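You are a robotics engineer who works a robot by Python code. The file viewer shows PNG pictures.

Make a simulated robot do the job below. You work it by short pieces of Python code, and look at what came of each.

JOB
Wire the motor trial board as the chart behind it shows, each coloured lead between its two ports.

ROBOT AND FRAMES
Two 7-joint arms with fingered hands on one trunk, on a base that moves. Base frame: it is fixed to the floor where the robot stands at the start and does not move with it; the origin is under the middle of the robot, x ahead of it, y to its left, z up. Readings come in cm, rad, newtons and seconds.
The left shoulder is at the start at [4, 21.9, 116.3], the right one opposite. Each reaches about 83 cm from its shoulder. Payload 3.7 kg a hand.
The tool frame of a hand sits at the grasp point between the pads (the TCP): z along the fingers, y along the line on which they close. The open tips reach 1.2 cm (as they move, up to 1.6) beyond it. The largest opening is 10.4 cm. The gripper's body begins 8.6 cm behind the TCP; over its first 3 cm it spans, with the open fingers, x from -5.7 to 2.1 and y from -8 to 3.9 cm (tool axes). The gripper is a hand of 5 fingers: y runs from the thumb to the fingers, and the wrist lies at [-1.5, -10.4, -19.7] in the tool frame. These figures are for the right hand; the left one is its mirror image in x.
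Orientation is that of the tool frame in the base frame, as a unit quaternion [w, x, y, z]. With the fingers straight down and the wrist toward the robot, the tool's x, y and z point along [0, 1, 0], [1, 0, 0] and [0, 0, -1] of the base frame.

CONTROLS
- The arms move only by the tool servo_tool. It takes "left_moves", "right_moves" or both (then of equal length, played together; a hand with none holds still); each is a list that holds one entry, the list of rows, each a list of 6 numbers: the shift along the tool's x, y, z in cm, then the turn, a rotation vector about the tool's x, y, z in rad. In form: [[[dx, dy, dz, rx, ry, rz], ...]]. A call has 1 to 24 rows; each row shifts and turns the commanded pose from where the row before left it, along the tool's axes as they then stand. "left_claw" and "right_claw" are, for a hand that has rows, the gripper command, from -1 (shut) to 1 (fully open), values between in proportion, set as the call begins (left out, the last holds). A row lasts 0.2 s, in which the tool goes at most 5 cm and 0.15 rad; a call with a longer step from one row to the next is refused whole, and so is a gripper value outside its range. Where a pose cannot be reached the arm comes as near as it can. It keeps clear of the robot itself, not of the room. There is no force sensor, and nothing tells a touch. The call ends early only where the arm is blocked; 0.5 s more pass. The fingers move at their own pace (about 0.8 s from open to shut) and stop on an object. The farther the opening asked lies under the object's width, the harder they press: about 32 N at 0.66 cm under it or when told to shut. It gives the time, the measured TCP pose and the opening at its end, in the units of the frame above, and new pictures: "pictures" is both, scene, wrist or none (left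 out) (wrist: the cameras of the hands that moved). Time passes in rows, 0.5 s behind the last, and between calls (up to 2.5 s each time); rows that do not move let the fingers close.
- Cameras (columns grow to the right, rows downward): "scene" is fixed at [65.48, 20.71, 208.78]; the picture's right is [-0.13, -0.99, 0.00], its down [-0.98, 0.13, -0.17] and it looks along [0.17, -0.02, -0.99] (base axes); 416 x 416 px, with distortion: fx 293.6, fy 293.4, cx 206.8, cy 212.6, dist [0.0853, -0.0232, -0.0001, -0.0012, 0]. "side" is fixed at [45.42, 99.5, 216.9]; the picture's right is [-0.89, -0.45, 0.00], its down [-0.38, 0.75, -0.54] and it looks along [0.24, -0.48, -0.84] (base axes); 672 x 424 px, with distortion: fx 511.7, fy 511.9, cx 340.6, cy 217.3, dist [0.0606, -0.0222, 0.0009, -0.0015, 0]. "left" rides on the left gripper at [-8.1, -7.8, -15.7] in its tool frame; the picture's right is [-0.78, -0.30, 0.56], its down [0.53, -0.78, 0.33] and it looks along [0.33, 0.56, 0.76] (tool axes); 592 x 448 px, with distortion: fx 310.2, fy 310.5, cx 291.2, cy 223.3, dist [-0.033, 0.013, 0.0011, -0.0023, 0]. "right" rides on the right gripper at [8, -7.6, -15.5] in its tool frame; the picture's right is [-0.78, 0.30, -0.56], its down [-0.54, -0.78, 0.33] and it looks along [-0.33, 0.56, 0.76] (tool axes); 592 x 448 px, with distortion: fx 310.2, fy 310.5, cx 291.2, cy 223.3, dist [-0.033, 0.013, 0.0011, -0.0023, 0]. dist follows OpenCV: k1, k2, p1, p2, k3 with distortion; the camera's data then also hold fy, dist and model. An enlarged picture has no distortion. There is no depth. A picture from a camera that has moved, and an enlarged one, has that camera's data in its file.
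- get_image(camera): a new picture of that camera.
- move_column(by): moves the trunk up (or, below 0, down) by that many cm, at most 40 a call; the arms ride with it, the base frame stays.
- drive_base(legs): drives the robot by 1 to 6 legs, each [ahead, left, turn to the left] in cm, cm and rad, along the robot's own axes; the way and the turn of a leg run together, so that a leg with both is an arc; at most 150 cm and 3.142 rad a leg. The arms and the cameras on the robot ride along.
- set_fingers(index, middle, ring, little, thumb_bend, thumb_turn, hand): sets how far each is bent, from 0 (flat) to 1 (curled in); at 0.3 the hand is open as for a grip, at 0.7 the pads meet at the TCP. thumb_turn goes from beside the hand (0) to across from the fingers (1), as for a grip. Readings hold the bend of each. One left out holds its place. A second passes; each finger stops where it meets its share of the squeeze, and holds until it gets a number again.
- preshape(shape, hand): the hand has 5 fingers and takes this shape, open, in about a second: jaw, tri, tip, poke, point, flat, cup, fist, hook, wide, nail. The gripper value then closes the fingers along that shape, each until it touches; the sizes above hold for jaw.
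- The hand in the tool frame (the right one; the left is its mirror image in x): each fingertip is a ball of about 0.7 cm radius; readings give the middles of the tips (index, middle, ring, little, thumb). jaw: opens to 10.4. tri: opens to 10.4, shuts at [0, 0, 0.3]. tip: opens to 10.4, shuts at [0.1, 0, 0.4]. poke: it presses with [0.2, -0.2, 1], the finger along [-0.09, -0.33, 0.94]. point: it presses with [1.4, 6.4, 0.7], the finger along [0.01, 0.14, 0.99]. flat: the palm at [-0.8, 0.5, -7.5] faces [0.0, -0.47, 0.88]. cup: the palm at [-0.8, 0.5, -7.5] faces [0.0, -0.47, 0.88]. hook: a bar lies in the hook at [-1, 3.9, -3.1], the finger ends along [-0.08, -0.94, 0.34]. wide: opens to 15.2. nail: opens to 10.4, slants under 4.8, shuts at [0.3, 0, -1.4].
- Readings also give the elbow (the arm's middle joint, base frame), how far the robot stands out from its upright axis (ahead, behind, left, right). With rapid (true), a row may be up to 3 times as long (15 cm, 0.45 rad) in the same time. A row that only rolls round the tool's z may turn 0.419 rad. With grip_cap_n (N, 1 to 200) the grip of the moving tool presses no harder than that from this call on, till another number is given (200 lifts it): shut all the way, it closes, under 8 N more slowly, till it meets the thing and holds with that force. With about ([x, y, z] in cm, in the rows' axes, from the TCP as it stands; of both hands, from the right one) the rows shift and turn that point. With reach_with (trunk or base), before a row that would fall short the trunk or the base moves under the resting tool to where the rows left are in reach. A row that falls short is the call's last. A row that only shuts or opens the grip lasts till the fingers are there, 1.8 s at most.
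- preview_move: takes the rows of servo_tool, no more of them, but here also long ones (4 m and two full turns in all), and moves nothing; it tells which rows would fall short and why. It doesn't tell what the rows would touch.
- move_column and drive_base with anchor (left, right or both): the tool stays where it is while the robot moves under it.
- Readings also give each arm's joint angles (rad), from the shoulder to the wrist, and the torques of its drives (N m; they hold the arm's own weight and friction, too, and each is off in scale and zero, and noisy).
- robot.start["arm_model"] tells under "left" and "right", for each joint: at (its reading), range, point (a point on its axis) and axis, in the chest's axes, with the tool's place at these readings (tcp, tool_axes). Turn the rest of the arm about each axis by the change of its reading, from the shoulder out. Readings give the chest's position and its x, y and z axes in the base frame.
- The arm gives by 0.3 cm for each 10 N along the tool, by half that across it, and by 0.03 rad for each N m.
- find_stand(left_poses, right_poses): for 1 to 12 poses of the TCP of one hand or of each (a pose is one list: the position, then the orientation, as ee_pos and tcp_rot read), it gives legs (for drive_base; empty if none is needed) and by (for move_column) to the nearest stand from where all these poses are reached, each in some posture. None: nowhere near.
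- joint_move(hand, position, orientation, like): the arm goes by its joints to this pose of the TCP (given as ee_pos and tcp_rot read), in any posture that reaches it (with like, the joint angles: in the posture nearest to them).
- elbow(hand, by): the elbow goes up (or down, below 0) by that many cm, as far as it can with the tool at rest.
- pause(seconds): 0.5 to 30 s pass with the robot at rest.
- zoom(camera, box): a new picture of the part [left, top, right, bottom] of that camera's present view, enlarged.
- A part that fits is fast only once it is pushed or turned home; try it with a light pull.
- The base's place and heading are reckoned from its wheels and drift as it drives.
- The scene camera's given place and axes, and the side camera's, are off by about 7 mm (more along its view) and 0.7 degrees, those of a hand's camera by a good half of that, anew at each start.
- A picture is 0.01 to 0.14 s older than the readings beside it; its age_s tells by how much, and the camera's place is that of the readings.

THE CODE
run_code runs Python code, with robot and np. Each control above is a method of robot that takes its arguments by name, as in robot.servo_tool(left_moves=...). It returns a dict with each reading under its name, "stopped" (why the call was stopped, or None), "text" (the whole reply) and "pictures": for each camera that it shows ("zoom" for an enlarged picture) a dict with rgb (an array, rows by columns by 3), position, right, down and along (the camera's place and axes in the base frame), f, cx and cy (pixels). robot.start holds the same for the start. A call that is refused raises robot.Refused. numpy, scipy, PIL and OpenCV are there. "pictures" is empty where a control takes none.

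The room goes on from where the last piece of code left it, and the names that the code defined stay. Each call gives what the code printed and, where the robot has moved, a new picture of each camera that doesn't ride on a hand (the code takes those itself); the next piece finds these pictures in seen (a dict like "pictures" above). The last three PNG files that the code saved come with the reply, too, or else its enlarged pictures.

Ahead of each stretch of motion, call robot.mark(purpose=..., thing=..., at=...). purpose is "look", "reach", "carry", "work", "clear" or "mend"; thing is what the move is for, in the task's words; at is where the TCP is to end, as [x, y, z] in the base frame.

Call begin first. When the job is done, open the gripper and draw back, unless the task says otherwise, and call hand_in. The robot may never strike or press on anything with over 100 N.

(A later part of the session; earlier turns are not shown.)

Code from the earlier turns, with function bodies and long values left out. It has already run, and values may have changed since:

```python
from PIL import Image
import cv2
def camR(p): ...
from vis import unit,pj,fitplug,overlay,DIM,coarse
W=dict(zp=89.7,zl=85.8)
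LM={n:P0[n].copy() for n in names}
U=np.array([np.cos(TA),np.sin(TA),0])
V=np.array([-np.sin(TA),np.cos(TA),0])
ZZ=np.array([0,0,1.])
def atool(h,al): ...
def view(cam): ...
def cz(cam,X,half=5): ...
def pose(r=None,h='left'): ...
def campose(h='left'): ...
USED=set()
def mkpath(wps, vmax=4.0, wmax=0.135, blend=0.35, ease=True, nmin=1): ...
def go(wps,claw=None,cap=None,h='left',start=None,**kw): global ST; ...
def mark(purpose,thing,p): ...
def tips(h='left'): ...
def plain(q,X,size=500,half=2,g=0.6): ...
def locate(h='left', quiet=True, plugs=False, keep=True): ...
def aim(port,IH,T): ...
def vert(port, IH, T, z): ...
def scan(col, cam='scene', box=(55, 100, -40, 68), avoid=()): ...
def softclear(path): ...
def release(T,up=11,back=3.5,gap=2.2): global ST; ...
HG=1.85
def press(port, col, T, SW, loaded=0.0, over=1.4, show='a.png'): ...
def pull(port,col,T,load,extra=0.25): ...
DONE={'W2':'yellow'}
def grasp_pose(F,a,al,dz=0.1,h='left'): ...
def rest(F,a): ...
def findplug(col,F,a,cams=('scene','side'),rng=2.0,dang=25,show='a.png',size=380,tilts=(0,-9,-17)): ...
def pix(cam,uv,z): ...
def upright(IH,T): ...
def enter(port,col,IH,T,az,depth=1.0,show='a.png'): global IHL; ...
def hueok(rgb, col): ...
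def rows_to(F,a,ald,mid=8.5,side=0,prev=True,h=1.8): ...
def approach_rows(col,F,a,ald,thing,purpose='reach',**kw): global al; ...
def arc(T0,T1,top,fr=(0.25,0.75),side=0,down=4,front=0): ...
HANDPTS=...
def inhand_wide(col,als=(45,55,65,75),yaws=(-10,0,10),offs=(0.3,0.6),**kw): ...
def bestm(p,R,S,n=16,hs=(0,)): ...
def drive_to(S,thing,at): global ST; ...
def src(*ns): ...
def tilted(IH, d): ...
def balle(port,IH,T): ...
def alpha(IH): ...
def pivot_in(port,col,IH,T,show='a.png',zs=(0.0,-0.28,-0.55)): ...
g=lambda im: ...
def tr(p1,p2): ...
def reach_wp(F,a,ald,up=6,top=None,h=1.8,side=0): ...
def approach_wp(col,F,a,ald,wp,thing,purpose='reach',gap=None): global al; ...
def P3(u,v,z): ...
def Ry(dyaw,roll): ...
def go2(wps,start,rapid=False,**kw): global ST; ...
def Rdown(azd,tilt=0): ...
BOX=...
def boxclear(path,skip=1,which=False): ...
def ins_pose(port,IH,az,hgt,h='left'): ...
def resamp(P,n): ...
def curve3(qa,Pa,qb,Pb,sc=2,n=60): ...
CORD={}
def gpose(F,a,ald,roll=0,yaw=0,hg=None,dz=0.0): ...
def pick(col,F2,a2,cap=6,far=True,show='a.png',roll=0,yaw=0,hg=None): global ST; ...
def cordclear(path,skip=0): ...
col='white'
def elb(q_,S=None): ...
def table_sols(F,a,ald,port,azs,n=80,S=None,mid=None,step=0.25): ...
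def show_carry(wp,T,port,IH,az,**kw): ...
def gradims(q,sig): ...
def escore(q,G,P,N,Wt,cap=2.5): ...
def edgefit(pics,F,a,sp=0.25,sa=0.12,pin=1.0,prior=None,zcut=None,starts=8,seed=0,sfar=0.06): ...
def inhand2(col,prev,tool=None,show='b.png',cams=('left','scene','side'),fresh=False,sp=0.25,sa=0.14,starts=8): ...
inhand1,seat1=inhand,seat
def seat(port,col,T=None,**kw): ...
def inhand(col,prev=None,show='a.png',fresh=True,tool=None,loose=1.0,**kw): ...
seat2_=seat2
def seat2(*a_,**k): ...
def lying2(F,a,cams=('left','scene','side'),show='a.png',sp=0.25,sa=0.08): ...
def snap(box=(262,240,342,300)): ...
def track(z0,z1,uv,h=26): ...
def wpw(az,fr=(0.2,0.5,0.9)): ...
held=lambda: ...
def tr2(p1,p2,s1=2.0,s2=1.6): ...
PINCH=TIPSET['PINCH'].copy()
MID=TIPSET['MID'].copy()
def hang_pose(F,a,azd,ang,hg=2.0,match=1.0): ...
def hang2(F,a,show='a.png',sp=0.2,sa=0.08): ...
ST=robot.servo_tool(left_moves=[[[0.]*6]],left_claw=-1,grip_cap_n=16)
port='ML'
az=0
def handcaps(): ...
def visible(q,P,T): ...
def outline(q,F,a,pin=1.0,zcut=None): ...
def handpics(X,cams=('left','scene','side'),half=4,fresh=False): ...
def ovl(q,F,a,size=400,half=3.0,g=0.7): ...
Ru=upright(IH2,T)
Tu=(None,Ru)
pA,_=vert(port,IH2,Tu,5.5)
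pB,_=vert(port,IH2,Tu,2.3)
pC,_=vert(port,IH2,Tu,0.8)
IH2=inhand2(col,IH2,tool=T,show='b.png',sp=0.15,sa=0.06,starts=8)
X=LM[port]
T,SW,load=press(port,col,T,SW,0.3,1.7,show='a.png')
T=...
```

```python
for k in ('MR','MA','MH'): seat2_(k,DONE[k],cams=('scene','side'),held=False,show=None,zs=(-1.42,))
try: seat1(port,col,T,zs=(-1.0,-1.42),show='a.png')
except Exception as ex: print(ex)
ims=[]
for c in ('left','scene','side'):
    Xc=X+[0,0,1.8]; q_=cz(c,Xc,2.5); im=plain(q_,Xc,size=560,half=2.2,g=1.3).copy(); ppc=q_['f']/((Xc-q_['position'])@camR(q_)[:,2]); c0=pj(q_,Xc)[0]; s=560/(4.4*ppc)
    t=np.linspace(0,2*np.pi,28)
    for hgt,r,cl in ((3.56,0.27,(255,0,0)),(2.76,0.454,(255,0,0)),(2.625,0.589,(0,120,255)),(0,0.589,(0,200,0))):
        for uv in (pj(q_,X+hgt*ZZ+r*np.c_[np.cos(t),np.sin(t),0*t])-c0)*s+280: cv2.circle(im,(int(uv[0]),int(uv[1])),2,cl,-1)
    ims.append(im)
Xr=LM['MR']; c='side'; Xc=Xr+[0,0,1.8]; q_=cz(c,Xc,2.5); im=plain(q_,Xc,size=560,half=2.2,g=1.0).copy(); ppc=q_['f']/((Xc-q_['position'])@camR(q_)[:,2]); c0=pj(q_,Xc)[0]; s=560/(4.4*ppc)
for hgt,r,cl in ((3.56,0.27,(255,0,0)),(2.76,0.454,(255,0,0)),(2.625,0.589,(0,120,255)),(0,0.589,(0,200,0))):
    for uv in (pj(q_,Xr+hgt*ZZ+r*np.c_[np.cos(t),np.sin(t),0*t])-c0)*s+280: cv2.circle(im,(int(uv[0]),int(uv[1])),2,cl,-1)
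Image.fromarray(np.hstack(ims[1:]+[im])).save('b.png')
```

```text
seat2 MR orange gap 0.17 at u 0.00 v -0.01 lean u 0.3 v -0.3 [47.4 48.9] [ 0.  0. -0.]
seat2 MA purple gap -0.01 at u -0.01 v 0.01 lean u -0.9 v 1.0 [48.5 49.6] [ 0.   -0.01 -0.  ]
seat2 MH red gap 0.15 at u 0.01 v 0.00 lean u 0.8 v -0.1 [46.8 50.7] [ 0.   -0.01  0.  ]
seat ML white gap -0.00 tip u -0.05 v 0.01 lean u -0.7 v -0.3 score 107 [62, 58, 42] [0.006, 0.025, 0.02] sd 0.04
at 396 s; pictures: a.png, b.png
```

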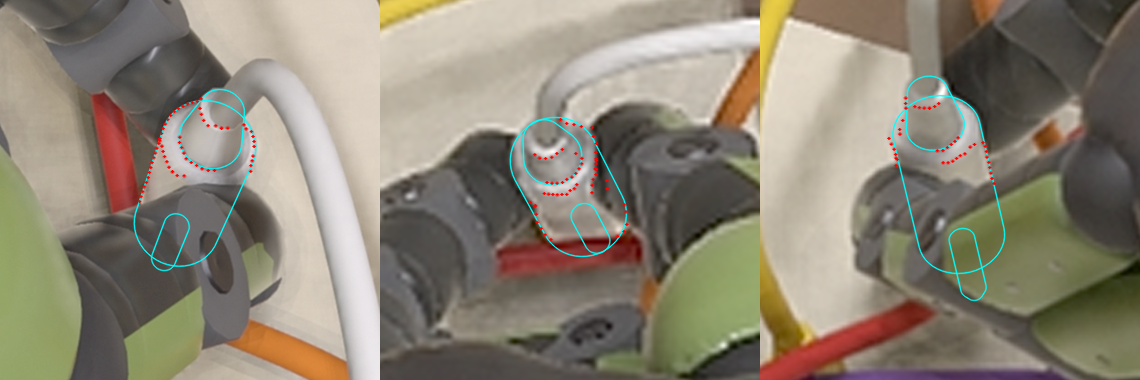

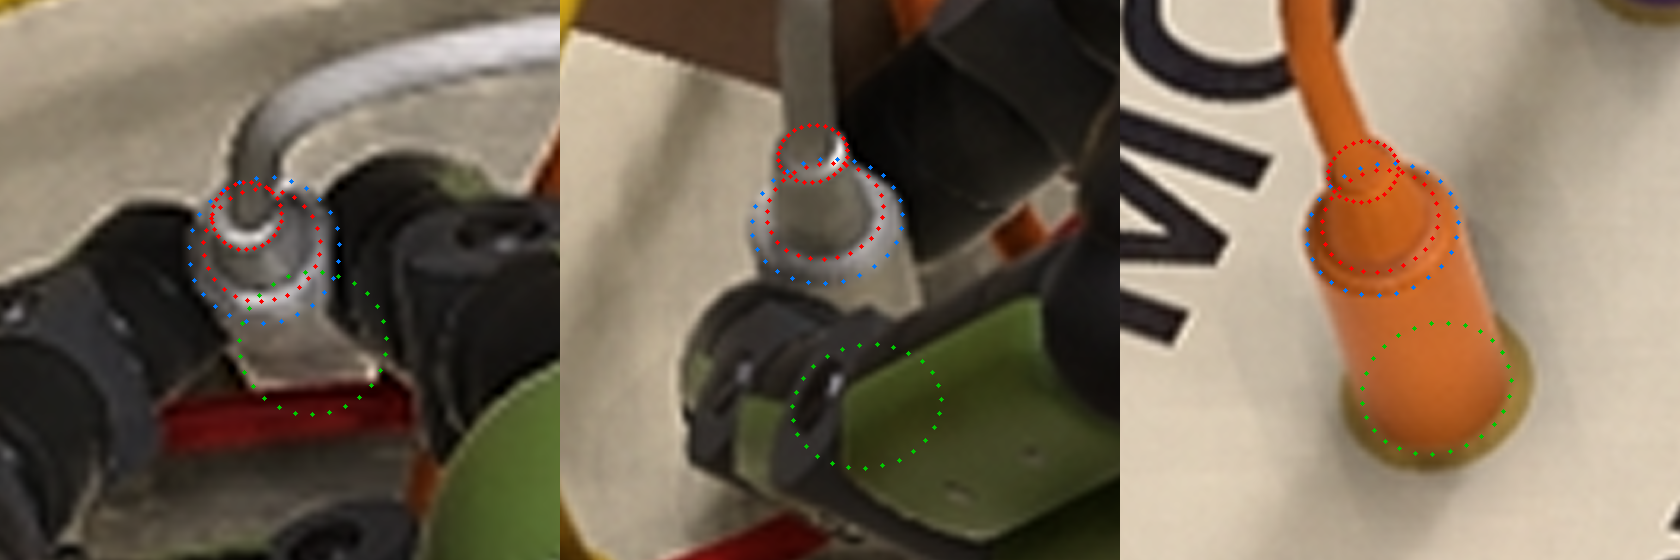

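```python
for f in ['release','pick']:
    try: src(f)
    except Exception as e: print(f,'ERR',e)
print(T[0],pose()[0])
```

```text
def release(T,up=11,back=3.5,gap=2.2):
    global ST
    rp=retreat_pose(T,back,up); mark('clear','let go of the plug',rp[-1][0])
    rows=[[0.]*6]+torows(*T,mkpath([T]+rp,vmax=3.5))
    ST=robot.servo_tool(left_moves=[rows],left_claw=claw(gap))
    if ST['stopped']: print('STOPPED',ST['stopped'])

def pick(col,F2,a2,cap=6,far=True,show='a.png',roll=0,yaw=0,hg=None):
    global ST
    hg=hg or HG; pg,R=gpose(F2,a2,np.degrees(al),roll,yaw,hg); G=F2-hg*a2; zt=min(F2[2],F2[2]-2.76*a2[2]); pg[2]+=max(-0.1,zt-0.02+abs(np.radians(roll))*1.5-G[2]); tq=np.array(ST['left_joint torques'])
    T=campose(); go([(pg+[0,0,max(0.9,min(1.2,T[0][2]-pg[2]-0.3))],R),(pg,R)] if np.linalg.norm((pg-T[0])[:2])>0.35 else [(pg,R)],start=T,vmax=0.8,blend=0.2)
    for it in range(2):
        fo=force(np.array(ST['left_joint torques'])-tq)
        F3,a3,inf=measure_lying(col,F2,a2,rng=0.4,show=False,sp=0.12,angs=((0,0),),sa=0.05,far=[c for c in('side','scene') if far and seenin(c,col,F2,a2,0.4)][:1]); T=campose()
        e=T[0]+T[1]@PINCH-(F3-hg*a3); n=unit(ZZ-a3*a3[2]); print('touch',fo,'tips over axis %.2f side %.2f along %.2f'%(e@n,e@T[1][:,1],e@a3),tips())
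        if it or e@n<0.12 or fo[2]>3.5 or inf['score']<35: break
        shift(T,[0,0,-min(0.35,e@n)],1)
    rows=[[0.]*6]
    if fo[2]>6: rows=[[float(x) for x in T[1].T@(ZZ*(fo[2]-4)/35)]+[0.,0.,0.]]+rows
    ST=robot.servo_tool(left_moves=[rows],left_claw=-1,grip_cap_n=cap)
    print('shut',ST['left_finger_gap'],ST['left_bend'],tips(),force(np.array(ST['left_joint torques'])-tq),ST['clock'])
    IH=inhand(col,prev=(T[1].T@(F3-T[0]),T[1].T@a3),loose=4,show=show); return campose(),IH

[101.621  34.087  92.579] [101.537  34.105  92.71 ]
at 396 s; pictures: none, as the robot has not moved
```

```python
USED.add('ML'); DONE['ML']='white'
release(T,up=14,back=6,gap=2.2)
print(ST['clock'],pose()[0])
sc=robot.get_image(camera='scene')['pictures']['scene']; sd=robot.get_image(camera='side')['pictures']['side']
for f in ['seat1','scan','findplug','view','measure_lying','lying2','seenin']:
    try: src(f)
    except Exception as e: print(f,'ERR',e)
```

```text
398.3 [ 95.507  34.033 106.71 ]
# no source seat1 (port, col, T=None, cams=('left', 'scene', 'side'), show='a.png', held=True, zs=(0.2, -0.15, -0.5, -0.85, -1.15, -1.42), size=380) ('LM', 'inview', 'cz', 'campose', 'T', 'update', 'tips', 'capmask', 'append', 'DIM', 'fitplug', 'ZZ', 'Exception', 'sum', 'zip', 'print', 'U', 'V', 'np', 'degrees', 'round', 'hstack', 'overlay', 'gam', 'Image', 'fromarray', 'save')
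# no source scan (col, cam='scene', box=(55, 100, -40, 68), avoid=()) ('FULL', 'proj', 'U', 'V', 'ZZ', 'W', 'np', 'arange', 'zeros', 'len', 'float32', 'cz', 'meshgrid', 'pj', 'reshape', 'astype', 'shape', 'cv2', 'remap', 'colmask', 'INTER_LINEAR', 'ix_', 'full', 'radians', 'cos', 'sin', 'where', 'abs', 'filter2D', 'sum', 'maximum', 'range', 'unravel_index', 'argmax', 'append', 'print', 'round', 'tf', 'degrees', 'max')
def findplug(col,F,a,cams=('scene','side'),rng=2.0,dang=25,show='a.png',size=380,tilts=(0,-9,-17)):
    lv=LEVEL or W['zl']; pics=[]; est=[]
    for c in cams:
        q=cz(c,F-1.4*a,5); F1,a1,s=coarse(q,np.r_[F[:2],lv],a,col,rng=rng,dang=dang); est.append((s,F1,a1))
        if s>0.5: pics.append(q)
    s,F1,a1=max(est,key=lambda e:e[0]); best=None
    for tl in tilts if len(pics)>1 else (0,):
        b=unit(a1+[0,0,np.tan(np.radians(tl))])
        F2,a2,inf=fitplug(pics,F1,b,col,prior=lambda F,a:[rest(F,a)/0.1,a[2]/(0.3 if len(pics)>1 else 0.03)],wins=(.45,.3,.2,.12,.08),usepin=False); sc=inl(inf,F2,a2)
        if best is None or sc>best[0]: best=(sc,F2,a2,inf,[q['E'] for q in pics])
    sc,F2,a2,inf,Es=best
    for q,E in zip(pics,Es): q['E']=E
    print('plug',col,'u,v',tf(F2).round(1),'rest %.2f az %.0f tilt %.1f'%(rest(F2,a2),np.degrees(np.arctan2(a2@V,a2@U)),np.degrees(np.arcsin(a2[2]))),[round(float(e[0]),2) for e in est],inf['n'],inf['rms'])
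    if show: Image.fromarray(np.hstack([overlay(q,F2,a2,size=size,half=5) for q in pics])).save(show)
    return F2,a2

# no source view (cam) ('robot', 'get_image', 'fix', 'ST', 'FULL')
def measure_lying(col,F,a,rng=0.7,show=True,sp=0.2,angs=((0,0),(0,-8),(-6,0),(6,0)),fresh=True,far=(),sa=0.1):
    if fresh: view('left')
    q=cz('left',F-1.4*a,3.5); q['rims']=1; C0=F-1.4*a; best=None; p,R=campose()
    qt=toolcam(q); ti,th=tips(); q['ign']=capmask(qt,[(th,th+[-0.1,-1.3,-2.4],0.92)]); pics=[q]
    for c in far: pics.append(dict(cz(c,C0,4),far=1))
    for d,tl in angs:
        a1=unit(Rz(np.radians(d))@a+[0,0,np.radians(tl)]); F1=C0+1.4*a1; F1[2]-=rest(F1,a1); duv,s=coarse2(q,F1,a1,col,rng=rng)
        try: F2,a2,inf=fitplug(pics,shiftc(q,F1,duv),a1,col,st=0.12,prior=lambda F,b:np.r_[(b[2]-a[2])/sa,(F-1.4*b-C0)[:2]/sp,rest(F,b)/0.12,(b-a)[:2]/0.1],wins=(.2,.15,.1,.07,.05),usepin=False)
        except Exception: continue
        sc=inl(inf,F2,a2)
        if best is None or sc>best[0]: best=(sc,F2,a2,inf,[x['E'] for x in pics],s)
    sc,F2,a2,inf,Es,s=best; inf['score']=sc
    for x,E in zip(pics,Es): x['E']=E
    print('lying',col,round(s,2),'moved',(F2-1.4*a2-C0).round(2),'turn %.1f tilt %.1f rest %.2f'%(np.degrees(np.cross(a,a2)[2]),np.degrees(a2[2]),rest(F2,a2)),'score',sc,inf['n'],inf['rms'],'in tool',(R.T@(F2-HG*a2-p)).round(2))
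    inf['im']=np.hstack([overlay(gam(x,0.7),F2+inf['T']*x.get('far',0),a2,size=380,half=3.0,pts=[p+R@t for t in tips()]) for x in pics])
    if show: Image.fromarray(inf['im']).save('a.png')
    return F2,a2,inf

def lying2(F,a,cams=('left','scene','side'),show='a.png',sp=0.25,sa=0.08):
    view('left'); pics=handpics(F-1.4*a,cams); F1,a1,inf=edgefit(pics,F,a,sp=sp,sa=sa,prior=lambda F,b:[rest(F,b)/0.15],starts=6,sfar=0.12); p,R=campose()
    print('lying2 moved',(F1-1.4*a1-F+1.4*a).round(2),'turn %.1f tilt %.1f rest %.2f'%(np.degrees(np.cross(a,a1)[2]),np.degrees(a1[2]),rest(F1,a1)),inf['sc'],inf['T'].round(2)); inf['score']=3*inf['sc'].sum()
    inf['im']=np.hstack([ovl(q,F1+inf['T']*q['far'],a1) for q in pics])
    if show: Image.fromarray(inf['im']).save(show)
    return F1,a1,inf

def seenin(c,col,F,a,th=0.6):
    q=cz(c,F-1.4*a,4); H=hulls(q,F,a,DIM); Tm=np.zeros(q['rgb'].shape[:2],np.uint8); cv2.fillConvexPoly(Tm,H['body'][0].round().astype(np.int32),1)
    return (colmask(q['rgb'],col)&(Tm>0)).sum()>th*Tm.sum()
at 398 s; pictures: scene, side
```

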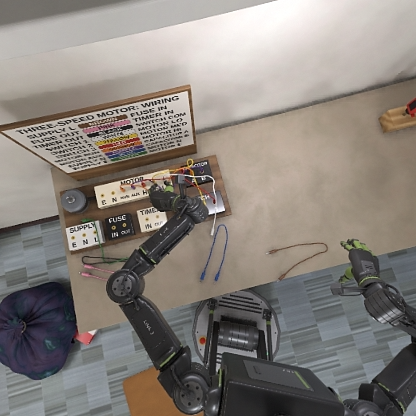

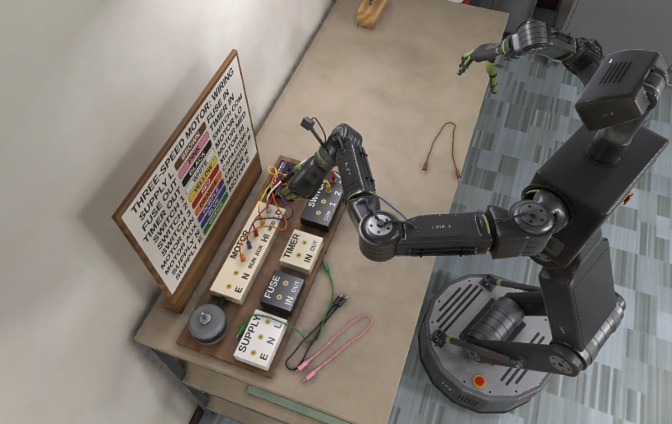

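```python
view('left'); view('scene'); view('side')
SW=seat1('ML','white',cams=('left','scene','side'),held=False,zs=(-1.0,-1.4))
q=cz('scene',P3(88,8,88),22); Image.fromarray(q['rgb']).resize((900,900)).save('b.png')
q2=cz('left',P3(98,15,90),16); Image.fromarray(q2['rgb']).save('c.png')
print(q['rgb'].shape,q2['rgb'].shape)
```

```text
seat ML white gap -0.12 tip u -0.04 v 0.02 lean u 0.1 v -0.4 score 93 [71, 35, 68] [0.014, 0.052, 0.034] sd 0.05
(416, 416, 3) (450, 592, 3)
at 398 s; pictures: a.png, b.png, c.png
```

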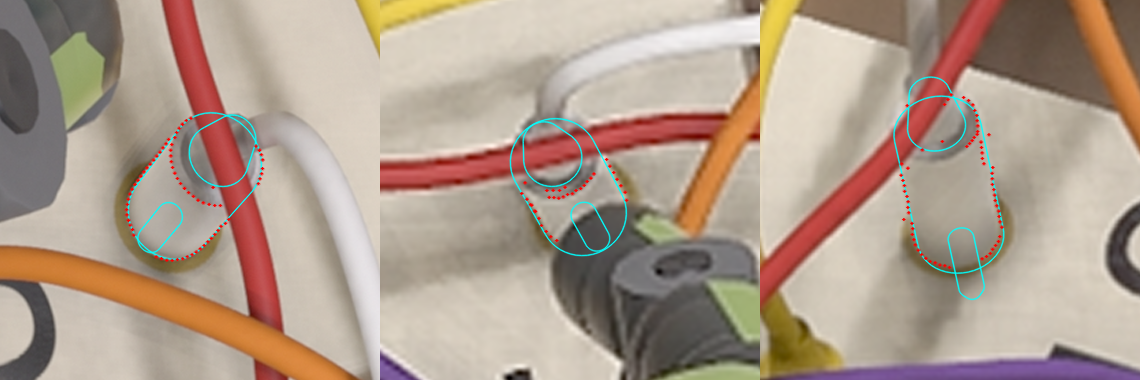

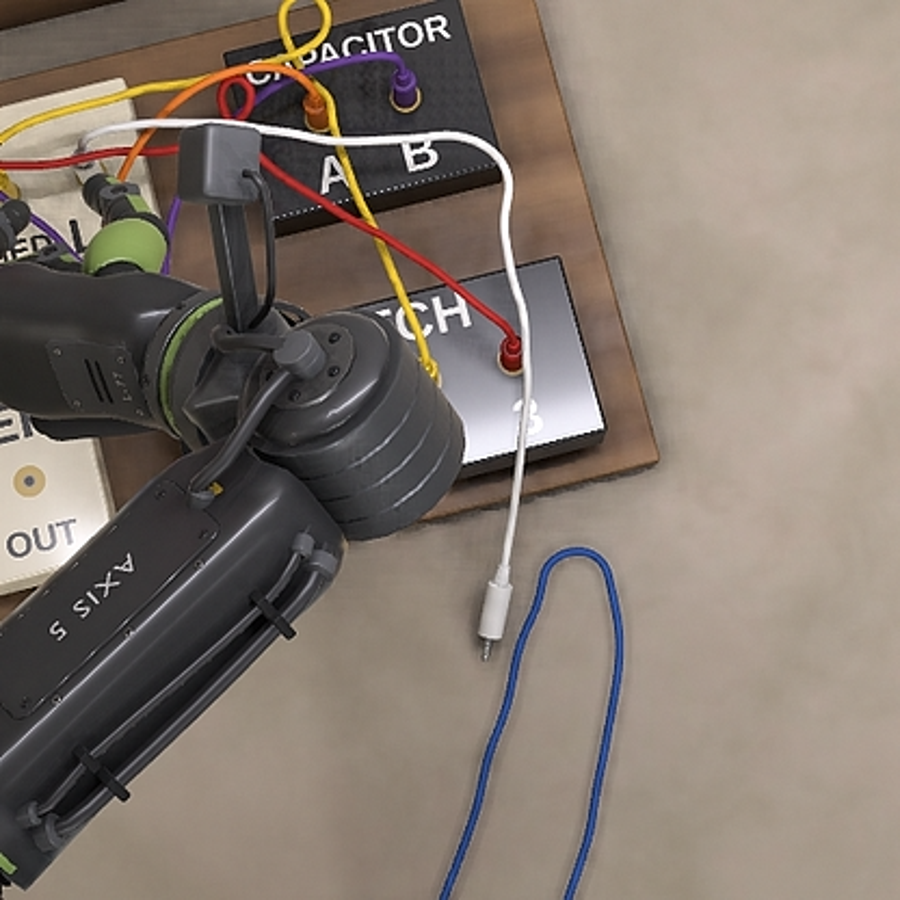

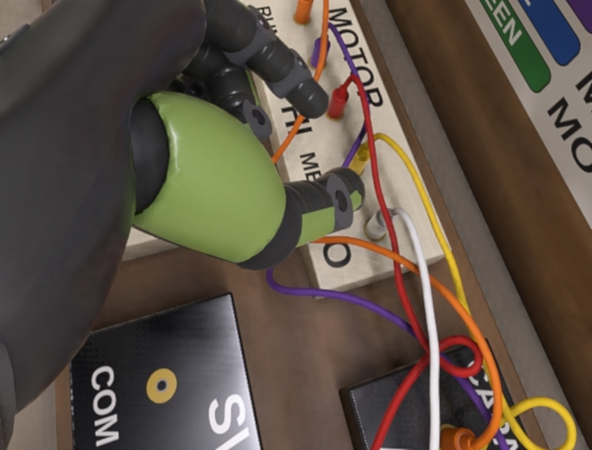

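```python
r=scan('white','scene',box=(70,84,0,12)); print(r)
F=P3(77,6,W['zl']); a=np.cos(np.radians(165))*U+np.sin(np.radians(165))*V
F,a=findplug('white',F,a,cams=('scene',),rng=2.5)
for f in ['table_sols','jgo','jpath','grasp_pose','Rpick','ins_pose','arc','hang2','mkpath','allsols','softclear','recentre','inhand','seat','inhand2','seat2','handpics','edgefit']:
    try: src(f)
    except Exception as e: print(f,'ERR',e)
```

```text
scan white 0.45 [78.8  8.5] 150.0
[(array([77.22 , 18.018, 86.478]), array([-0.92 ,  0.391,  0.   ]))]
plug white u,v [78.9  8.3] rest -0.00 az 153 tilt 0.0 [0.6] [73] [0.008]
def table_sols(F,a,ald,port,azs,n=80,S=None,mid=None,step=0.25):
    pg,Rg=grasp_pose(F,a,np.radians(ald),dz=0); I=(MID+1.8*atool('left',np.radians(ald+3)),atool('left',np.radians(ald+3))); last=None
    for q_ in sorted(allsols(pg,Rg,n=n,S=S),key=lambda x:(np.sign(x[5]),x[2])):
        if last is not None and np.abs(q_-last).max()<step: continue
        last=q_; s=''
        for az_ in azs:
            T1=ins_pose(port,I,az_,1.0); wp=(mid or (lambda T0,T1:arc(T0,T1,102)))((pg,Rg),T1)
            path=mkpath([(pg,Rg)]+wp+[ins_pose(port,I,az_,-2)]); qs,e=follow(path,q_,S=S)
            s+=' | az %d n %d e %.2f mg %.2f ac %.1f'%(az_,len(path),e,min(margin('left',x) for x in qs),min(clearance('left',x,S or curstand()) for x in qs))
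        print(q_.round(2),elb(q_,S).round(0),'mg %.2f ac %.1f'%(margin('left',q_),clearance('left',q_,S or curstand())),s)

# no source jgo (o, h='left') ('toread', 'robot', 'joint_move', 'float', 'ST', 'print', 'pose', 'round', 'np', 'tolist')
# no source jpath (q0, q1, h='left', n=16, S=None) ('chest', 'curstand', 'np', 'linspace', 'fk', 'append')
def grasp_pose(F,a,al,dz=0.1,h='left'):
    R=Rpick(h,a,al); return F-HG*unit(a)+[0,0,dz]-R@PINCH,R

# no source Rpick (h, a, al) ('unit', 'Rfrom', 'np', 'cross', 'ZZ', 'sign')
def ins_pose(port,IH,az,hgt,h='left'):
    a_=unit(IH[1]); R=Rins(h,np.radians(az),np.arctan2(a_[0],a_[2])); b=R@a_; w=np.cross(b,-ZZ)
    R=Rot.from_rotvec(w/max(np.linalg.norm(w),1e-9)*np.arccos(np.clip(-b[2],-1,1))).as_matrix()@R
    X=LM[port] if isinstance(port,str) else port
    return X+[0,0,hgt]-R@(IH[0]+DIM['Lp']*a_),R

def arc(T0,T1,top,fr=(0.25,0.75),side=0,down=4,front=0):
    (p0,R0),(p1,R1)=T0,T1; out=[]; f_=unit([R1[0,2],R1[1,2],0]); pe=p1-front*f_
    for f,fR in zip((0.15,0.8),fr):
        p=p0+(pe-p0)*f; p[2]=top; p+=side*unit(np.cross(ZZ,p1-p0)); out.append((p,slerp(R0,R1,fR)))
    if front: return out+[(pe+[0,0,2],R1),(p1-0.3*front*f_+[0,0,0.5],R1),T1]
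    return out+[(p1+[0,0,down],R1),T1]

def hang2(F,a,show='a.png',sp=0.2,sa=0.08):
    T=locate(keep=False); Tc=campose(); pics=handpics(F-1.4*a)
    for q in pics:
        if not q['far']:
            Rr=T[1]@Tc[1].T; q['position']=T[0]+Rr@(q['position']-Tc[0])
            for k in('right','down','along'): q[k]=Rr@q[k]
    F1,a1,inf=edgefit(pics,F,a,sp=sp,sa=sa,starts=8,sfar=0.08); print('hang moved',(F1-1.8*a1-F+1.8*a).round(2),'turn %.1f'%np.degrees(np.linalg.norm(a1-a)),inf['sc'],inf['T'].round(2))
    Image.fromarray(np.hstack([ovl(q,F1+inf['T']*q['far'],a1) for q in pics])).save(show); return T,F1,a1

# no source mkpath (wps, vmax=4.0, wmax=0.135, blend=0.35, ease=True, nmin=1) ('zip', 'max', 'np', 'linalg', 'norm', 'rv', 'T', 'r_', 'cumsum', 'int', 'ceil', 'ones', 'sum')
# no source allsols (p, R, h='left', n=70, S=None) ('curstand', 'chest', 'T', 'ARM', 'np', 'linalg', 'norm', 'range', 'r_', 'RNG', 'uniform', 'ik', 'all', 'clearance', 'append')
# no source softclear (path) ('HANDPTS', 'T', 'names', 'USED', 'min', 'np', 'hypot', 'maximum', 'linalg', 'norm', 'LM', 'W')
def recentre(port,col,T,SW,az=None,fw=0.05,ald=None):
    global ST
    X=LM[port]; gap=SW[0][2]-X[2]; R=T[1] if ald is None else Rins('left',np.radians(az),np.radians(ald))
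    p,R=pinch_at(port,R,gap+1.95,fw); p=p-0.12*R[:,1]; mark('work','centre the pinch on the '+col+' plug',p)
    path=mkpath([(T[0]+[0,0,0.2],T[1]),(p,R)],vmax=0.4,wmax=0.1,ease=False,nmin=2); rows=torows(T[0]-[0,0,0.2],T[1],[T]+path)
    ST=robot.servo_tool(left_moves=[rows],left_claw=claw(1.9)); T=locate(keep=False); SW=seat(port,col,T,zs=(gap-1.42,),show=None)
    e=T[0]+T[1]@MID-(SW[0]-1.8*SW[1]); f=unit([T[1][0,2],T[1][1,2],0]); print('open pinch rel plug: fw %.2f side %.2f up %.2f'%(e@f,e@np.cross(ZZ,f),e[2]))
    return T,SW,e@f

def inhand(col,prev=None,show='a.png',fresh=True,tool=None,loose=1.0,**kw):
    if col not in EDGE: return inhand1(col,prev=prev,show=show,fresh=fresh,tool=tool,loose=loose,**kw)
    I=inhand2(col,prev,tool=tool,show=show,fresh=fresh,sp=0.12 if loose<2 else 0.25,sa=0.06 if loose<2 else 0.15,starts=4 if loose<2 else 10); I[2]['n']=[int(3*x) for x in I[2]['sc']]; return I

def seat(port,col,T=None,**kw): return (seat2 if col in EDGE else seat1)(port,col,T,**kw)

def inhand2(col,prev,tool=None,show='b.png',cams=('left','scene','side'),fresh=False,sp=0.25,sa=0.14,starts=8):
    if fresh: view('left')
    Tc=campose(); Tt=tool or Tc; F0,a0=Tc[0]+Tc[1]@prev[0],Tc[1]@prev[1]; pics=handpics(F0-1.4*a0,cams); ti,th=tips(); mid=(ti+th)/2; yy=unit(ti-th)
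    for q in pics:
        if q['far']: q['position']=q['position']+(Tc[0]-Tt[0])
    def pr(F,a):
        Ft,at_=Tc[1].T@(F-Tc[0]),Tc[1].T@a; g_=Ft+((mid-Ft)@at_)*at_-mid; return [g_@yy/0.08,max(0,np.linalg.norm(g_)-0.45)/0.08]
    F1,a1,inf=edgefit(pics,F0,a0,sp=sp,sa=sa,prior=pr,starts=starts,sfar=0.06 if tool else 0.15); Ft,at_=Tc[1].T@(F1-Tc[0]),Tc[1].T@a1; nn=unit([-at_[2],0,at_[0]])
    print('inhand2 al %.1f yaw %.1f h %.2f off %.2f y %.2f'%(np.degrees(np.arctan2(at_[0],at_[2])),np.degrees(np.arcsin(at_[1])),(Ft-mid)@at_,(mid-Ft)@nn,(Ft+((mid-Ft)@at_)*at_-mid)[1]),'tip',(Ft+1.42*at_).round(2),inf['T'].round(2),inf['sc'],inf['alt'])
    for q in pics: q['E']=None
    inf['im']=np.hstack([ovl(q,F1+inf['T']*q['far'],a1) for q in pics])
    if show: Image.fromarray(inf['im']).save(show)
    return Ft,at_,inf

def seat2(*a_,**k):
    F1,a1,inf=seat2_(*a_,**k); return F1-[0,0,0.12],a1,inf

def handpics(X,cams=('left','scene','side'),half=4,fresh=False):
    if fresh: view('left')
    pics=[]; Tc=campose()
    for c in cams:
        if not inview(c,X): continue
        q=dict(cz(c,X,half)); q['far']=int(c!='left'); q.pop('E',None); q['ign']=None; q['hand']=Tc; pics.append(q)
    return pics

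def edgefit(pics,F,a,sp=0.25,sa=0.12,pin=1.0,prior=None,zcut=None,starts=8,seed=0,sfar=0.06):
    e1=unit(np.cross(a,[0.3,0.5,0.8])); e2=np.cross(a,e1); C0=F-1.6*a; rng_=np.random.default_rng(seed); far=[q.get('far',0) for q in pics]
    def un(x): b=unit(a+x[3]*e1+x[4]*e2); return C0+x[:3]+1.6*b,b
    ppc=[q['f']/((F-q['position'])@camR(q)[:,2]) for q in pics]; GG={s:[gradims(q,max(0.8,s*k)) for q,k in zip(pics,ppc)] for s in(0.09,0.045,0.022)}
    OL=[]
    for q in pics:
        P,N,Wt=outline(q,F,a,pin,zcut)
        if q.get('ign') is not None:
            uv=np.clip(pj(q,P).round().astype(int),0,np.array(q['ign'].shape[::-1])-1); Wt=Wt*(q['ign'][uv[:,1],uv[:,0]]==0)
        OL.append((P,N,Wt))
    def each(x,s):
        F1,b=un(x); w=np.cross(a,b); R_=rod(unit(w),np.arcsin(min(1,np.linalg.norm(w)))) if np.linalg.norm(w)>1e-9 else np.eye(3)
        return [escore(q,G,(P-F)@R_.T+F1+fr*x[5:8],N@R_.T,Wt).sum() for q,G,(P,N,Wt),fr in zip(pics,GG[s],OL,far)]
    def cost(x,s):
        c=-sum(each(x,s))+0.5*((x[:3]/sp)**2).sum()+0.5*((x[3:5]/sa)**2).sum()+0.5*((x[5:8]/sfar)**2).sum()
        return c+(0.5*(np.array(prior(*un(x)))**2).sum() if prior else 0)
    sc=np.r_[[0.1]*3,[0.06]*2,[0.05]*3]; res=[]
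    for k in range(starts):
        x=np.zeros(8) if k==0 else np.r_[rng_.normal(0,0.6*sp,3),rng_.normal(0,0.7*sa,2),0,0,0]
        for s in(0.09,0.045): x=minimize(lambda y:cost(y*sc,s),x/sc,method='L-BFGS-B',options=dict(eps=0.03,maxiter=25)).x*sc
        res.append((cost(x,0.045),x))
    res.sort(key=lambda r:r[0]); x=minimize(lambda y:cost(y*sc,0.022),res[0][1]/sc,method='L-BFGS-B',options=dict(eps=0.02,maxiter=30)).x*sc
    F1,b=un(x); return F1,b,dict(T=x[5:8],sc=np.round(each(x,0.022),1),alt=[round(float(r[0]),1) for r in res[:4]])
at 398 s; pictures: a.png
```

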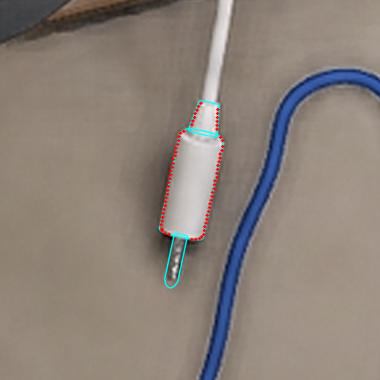

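```python
Fw,aw=F.copy(),a.copy()
for ald in (42,48,55):
    pg,Rg=grasp_pose(Fw,aw,np.radians(ald),dz=0)
    print(ald,'box',boxclear([(pg,Rg)],1,True),'cord',cordclear([(pg,Rg)]),'soft',softclear([(pg,Rg)]))
    wp,ok,qe=reach_wp(Fw,aw,ald,up=0,top=108)
table_sols(Fw,aw,45,'W1',(-30,-50))
print(np.round(ST['left_joint angles'],2))
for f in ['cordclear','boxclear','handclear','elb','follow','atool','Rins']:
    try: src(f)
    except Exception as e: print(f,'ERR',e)
print({k:(v.shape) for k,v in CORD.items()})
```

```text
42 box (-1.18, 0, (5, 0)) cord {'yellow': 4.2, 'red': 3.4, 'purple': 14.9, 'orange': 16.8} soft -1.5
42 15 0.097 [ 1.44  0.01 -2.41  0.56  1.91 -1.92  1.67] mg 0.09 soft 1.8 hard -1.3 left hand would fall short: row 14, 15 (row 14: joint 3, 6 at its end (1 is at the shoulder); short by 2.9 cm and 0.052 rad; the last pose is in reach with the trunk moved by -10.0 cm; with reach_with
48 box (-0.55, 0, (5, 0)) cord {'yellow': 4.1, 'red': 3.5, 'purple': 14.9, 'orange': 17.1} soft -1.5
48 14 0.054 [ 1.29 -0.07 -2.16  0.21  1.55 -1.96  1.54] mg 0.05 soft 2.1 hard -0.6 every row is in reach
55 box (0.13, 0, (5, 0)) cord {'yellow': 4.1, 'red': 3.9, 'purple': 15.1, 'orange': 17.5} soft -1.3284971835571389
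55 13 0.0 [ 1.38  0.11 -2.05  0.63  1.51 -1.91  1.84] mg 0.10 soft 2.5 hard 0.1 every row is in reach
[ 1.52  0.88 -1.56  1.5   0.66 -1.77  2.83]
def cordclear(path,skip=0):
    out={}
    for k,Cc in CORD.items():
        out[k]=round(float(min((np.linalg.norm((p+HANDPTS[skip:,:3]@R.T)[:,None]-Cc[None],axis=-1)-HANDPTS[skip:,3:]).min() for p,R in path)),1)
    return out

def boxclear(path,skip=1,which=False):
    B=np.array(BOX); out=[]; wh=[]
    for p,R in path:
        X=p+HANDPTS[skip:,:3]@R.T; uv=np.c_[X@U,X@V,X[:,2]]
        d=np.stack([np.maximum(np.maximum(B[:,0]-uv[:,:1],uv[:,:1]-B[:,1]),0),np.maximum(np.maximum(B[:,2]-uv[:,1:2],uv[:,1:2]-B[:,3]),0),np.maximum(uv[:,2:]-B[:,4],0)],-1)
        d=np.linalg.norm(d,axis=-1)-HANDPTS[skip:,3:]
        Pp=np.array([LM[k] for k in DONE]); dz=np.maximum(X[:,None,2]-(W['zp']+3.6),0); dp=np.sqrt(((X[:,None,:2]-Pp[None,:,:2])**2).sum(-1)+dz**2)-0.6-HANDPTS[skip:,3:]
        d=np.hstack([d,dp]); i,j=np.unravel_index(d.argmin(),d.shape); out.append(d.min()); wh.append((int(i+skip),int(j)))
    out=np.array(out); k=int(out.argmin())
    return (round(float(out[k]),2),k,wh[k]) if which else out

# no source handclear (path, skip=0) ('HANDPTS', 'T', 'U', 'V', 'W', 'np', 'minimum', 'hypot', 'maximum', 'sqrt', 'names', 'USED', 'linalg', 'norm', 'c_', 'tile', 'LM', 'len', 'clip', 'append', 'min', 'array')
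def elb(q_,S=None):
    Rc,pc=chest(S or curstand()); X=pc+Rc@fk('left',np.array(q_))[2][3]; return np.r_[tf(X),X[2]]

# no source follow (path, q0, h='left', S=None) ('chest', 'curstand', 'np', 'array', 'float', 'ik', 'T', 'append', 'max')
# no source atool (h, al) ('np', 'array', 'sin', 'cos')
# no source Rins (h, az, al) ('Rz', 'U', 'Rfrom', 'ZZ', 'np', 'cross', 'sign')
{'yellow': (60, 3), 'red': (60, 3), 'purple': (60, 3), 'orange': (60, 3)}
at 398 s; pictures: scene, side
```

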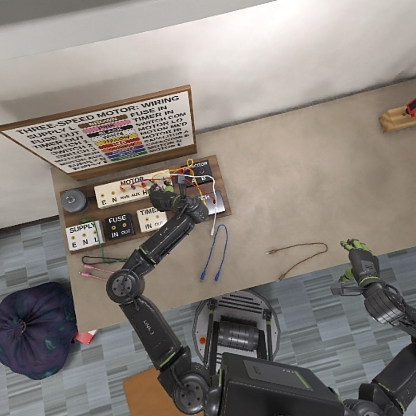

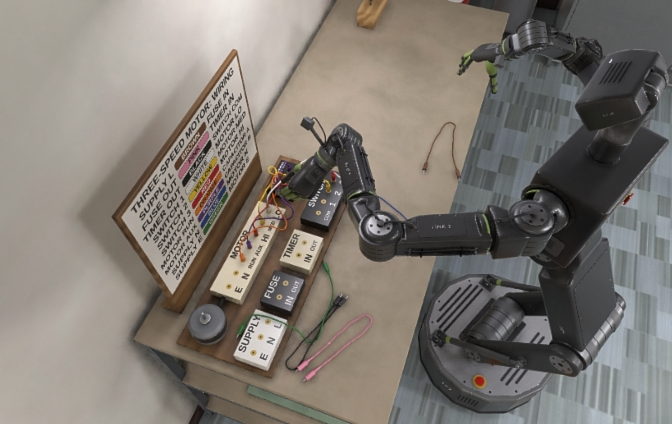

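```python
print(HANDPTS.round(1)); print(np.array(BOX))
for ald in (58,62,66,70):
    for roll in (-10,0,10):
        pg,Rg=gpose(Fw,aw,ald,roll)
        print(ald,roll,'box',boxclear([(pg,Rg)],1,True),'cord',cordclear([(pg,Rg)]),'soft %.1f'%softclear([(pg,Rg)]))
for ald in (60,66):
    wp,ok,qe=reach_wp(Fw,aw,ald,up=0,top=108)
    table_sols(Fw,aw,ald,'W1',(-30,-50))
```

```text
[[  0.    0.    0.4   0.7]
 [ -8.6  -8.5 -17.    2. ]
 [  4.2   2.5  -4.2   1. ]
 [  4.6   2.   -8.    1.3]
 [  4.5  -4.  -12.    1.6]
 [ -1.2   3.3  -7.    1.3]
 [ -1.   -4.   -6.    1.8]
 [  1.5 -10.4 -19.7   6. ]
 [ -0.2   3.4  -3.6   0.9]
 [  1.    2.5  -2.5   1.1]
 [ -0.1   2.6  -1.3   0.8]
 [ -0.1  -2.8  -1.8   1. ]
 [ -0.5   3.4  -5.3   1. ]
 [ -1.    0.   -9.    1.5]
 [  2.6   2.5  -3.3   1. ]]
[[ 86.8   95.8    0.5   20.3   90.4 ]
 [ 87.    95.9   24.6   35.4   90.4 ]
 [ 87.    95.9   38.2   49.    90.4 ]
 [ 87.    95.9   50.4   64.2   90.4 ]
 [100.8  109.8    1.9   13.7   90.4 ]
 [100.8  109.8   18.9   50.5   90.4 ]
 [ 85.1  112.    -1.9   66.    87.35]
 [ 55.   130.   -90.    68.    85.9 ]
 [101.   110.5   54.    63.2   94.  ]
 [105.   106.6   57.7   59.3   96.6 ]
 [112.5  125.     3.    68.   135.  ]]
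58 -10 box (0.89, 0, (11, 7)) cord {'yellow': 4.6, 'red': 4.8, 'purple': 16.2, 'orange': 18.2} soft -1.0
58 0 box (0.43, 0, (5, 0)) cord {'yellow': 4.3, 'red': 4.2, 'purple': 15.2, 'orange': 17.7} soft -1.3
58 10 box (-0.28, 0, (5, 0)) cord {'yellow': 4.1, 'red': 3.9, 'purple': 14.3, 'orange': 17.3} soft -1.3
62 -10 box (0.97, 0, (11, 7)) cord {'yellow': 4.8, 'red': 5.2, 'purple': 16.4, 'orange': 18.6} soft -0.6
62 0 box (0.85, 0, (5, 0)) cord {'yellow': 4.5, 'red': 4.7, 'purple': 15.3, 'orange': 18.0} soft -1.2
62 10 box (0.09, 0, (5, 0)) cord {'yellow': 4.4, 'red': 4.4, 'purple': 14.4, 'orange': 17.6} soft -1.3
66 -10 box (1.04, 0, (11, 7)) cord {'yellow': 5.1, 'red': 5.7, 'purple': 16.6, 'orange': 18.9} soft -0.2
66 0 box (1.2, 0, (10, 7)) cord {'yellow': 4.7, 'red': 5.2, 'purple': 15.5, 'orange': 18.4} soft -0.8
66 10 box (0.48, 0, (5, 0)) cord {'yellow': 4.7, 'red': 4.9, 'purple': 14.5, 'orange': 17.8} soft -1.1
70 -10 box (1.1, 0, (11, 7)) cord {'yellow': 5.5, 'red': 6.2, 'purple': 16.8, 'orange': 19.3} soft 0.2
70 0 box (1.24, 0, (10, 7)) cord {'yellow': 5.1, 'red': 5.7, 'purple': 15.7, 'orange': 18.7} soft -0.4
70 10 box (0.77, 0, (10, 7)) cord {'yellow': 5.0, 'red': 5.5, 'purple': 14.7, 'orange': 17.9} soft -0.7
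60 13 0.0 [ 1.41  0.19 -2.03  0.82  1.49 -1.86  1.99] mg 0.14 soft 2.6 hard 0.6 every row is in reach
[ 1.39  0.2  -1.96  0.82  1.43 -1.89  1.99] [ 68.  16. 116.] mg 0.11 ac 9.3  | az -30 n 16 e 0.00 mg 0.05 ac 8.1 | az -50 n 16 e 0.00 mg 0.05 ac 8.1
[ 1.54  0.1  -2.43  0.82 -1.28  1.7  -1.17] [ 68.  13. 120.] mg 0.14 ac 8.4  | az -30 n 16 e 0.05 mg 0.03 ac 8.8 | az -50 n 16 e 0.28 mg 0.03 ac 9.2
[ 1.45  0.18 -2.12  0.82 -1.56  1.83 -1.15] [ 68.  16. 118.] mg 0.18 ac 9.1  | az -30 n 16 e 0.05 mg 0.03 ac 8.8 | az -50 n 16 e 0.28 mg 0.03 ac 9.9
66 12 0.0 [ 1.44  0.27 -2.    1.    1.44 -1.82  2.14] mg 0.19 soft 2.5 hard 1.2 every row is in reach
[ 1.61  0.15 -2.43  1.    1.83 -1.6   2.12] [ 69.  15. 122.] mg 0.14 ac 9.0  | az -30 n 16 e 0.00 mg 0.05 ac 6.1 | az -50 n 16 e 0.00 mg 0.04 ac 6.1
[ 1.36  0.3  -1.82  1.    1.29 -1.91  2.12] [ 69.  19. 116.] mg 0.10 ac 10.2  | az -30 n 16 e 0.00 mg 0.05 ac 6.1 | az -50 n 16 e 0.00 mg 0.05 ac 6.1
[ 1.62  0.13 -2.48  1.   -1.26  1.57 -1.03] [ 68.  14. 123.] mg 0.08 ac 8.8  | az -30 n 16 e 0.10 mg 0.03 ac 7.4 | az -50 n 16 e 0.35 mg 0.03 ac 9.5
[ 1.5   0.24 -2.13  1.   -1.58  1.76 -1.  ] [ 69.  18. 119.] mg 0.25 ac 9.9  | az -30 n 16 e 0.10 mg 0.03 ac 7.4 | az -50 n 16 e 0.35 mg 0.03 ac 10.5
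[ 1.36  0.3  -1.81  1.   -1.86  1.91 -1.02] [ 69.  19. 116.] mg 0.10 ac 10.3  | az -30 n 16 e 0.10 mg 0.03 ac 7.4 | az -50 n 16 e 0.35 mg 0.03 ac 10.9
at 398 s; pictures: scene, side
```

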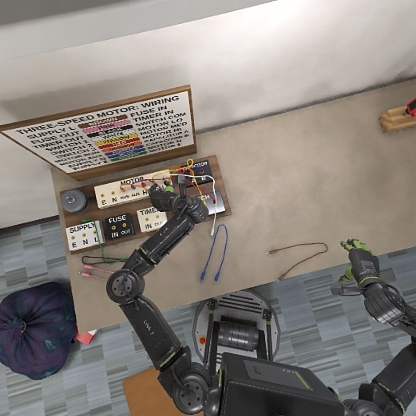

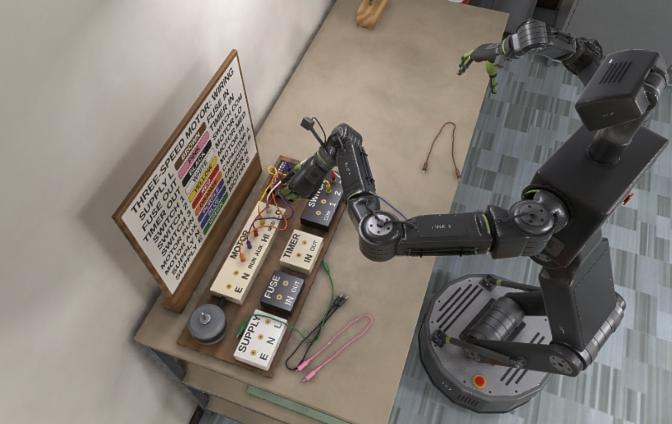

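```python
for ald in (52,56,60,64):
    I=(MID+1.8*atool('left',np.radians(ald)),atool('left',np.radians(ald)))
    print(ald,[(az_,boxclear([ins_pose('W1',I,az_,-0.9)],1,True),min(cordclear([ins_pose('W1',I,az_,-0.9)]).values())) for az_ in (-55,-45,-30,-15,0)])
for ald in (52,56,60):
    for roll in (0,-6,-12):
      print(ald,roll,[(yaw,boxclear([gpose(Fw,aw,ald,roll,yaw)],1,True)) for yaw in (-8,0,8)])
```

```text
52 [(-55, (0.79, 0, (2, 0)), 4.1), (-45, (0.79, 0, (2, 0)), 4.0), (-30, (0.79, 0, (2, 0)), 3.2), (-15, (1.03, 0, (2, 0)), 2.4), (0, (0.67, 0, (11, 11)), 1.6)]
56 [(-55, (0.36, 0, (2, 0)), 4.1), (-45, (0.36, 0, (2, 0)), 4.1), (-30, (0.36, 0, (2, 0)), 3.3), (-15, (0.63, 0, (2, 0)), 2.5), (0, (0.74, 0, (11, 11)), 1.6)]
60 [(-55, (-0.06, 0, (2, 0)), 4.0), (-45, (-0.06, 0, (2, 0)), 4.1), (-30, (-0.06, 0, (2, 0)), 3.4), (-15, (0.24, 0, (2, 0)), 2.6), (0, (0.8, 0, (11, 11)), 1.7)]
64 [(-55, (-0.48, 0, (2, 0)), 4.0), (-45, (-0.48, 0, (2, 0)), 4.0), (-30, (-0.48, 0, (2, 0)), 3.5), (-15, (-0.13, 0, (2, 0)), 2.7), (0, (0.56, 0, (14, 0)), 1.8)]
52 0 [(-8, (-0.16, 0, (5, 0))), (0, (-0.16, 0, (5, 0))), (8, (-0.16, 0, (5, 0)))]
52 -6 [(-8, (0.17, 0, (5, 0))), (0, (0.17, 0, (5, 0))), (8, (0.17, 0, (5, 0)))]
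52 -12 [(-8, (0.5, 0, (5, 0))), (0, (0.47, 0, (5, 0))), (8, (0.46, 0, (5, 0)))]
56 0 [(-8, (0.22, 0, (5, 0))), (0, (0.23, 0, (5, 0))), (8, (0.26, 0, (5, 0)))]
56 -6 [(-8, (0.6, 0, (5, 0))), (0, (0.59, 0, (5, 0))), (8, (0.61, 0, (5, 0)))]
56 -12 [(-8, (0.74, 0, (11, 7))), (0, (0.74, 0, (11, 7))), (8, (0.74, 0, (11, 7)))]
60 0 [(-8, (0.62, 0, (5, 0))), (0, (0.64, 0, (5, 0))), (8, (0.7, 0, (5, 0)))]
60 -6 [(-8, (1.03, 0, (5, 0))), (0, (1.03, 0, (5, 0))), (8, (1.07, 0, (5, 0)))]
60 -12 [(-8, (0.82, 0, (11, 7))), (0, (0.82, 0, (11, 7))), (8, (0.82, 0, (11, 7)))]
at 398 s; pictures: none, as the robot has not moved
```

```python
wp,ok,qe=reach_wp(Fw,aw,59,up=0,top=108)
path=mkpath([campose()]+wp); print(boxclear(path,1,True),cordclear(path))
assert ok
F2,a2,inf=approach_wp('white',Fw,aw,59,wp,'second plug of the white lead',gap=1.7)
print(ST['clock'],ST['left_finger_gap'],tips())
F3,a3,inf=lying2(F2,a2,show='b.png')
```

```text
59 13 0.0 [ 1.41  0.18 -2.03  0.79  1.5  -1.87  1.96] mg 0.13 soft 2.6 hard 0.5 every row is in reach
(2.04, 11, (12, 0)) {'yellow': 3.8, 'red': 4.3, 'purple': 12.9, 'orange': 11.8}
go 12 rows; off [ 0.09 -0.2   0.16] [-0.2  0.3 -0.2] gap 1.79 q [1.49, 0.2, -2.09, 0.87, 1.58, -1.88, 1.99]
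lying white 0.32 moved [-0.13 -0.07  0.63] turn -3.1 tilt -23.8 rest 0.04 score 48 [60] [0.005] in tool [-0.28  0.09  1.3 ]
401.1 1.79 (array([-0.12,  1.54,  0.45]), array([-0.04, -1.55,  0.35]))
lying2 moved [ 0.11  0.09 -0.02] turn 3.6 tilt -22.0 rest 0.06 [50.1  3.6 50.7] [0.01 0.01 0.01]
at 401 s; pictures: scene, side, a.png, b.png
```

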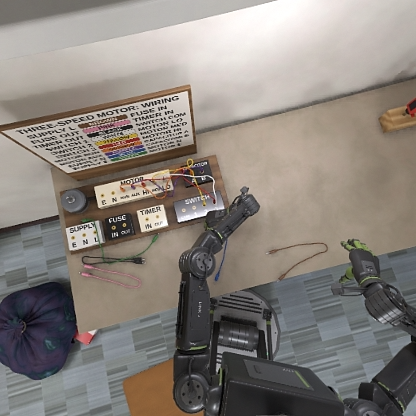

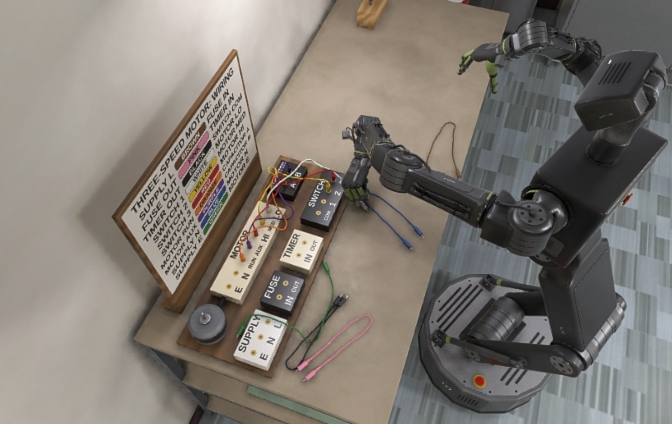

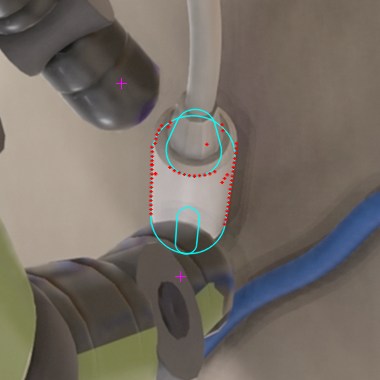

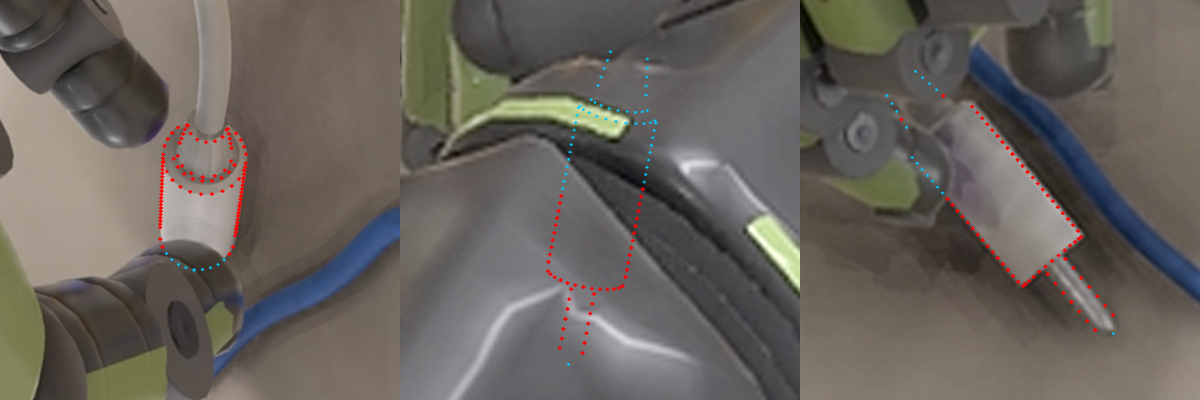

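```python
F3,a3,inf=lying2(F3,a3,cams=('left','side'),show='b.png',sp=0.15,sa=0.06)
al=np.radians(65); pg,R=gpose(F3,a3,65); print(pg,R[:,2],np.degrees(np.arcsin(-R[2,2])),boxclear([(pg,R)],1,True), 'alpha',np.degrees(np.arctan2((R.T@a3)[0],(R.T@a3)[2])))
print(PINCH,MID,HG)
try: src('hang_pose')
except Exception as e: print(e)
```

```text
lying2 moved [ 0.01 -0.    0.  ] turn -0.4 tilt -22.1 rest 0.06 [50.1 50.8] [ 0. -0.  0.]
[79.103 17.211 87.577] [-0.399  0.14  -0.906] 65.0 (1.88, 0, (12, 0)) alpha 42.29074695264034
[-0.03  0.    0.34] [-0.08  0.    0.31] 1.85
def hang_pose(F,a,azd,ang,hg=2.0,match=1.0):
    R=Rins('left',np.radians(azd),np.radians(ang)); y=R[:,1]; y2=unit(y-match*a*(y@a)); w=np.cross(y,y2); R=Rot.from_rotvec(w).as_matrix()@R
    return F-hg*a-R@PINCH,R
at 401 s; pictures: b.png
```

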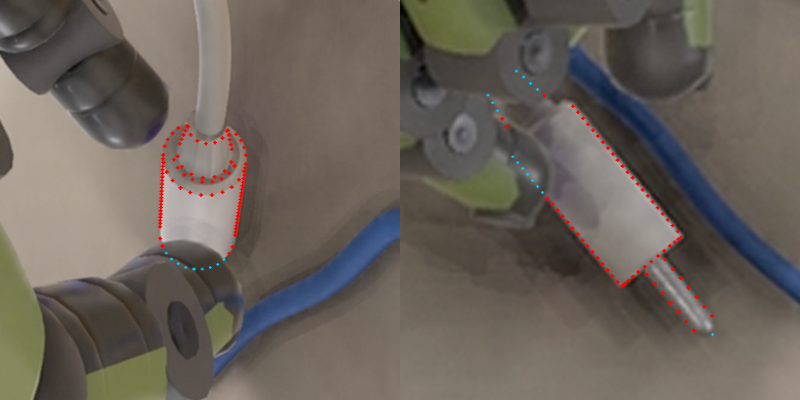

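```python
mark('reach','second plug of the white lead',pg)
T=campose(); go([(pg+[0,0,-0.05],R)],start=T,vmax=0.8,blend=0.2)
F4,a4,inf=lying2(F3,a3,cams=('left','side'),show='b.png',sp=0.12,sa=0.05)
T=campose(); e=T[0]+T[1]@PINCH-(F4-HG*a4); n=unit(ZZ-a4*a4[2]); print('tips over axis %.2f side %.2f along %.2f'%(e@n,e@T[1][:,1],e@a4))
```

```text
go 2 rows; off [-0.19  0.36  0.12] [ 0. -0.  0.] gap 1.79 q [1.51, 0.28, -2.09, 1.04, 1.55, -1.8, 2.14]
lying2 moved [-0.02  0.05  0.07] turn 0.1 tilt -22.6 rest 0.12 [42.3 42.1] [ 0.01 -0.01  0.01]
tips over axis -0.03 side 0.12 along 0.14
at 402 s; pictures: scene, side, b.png
```

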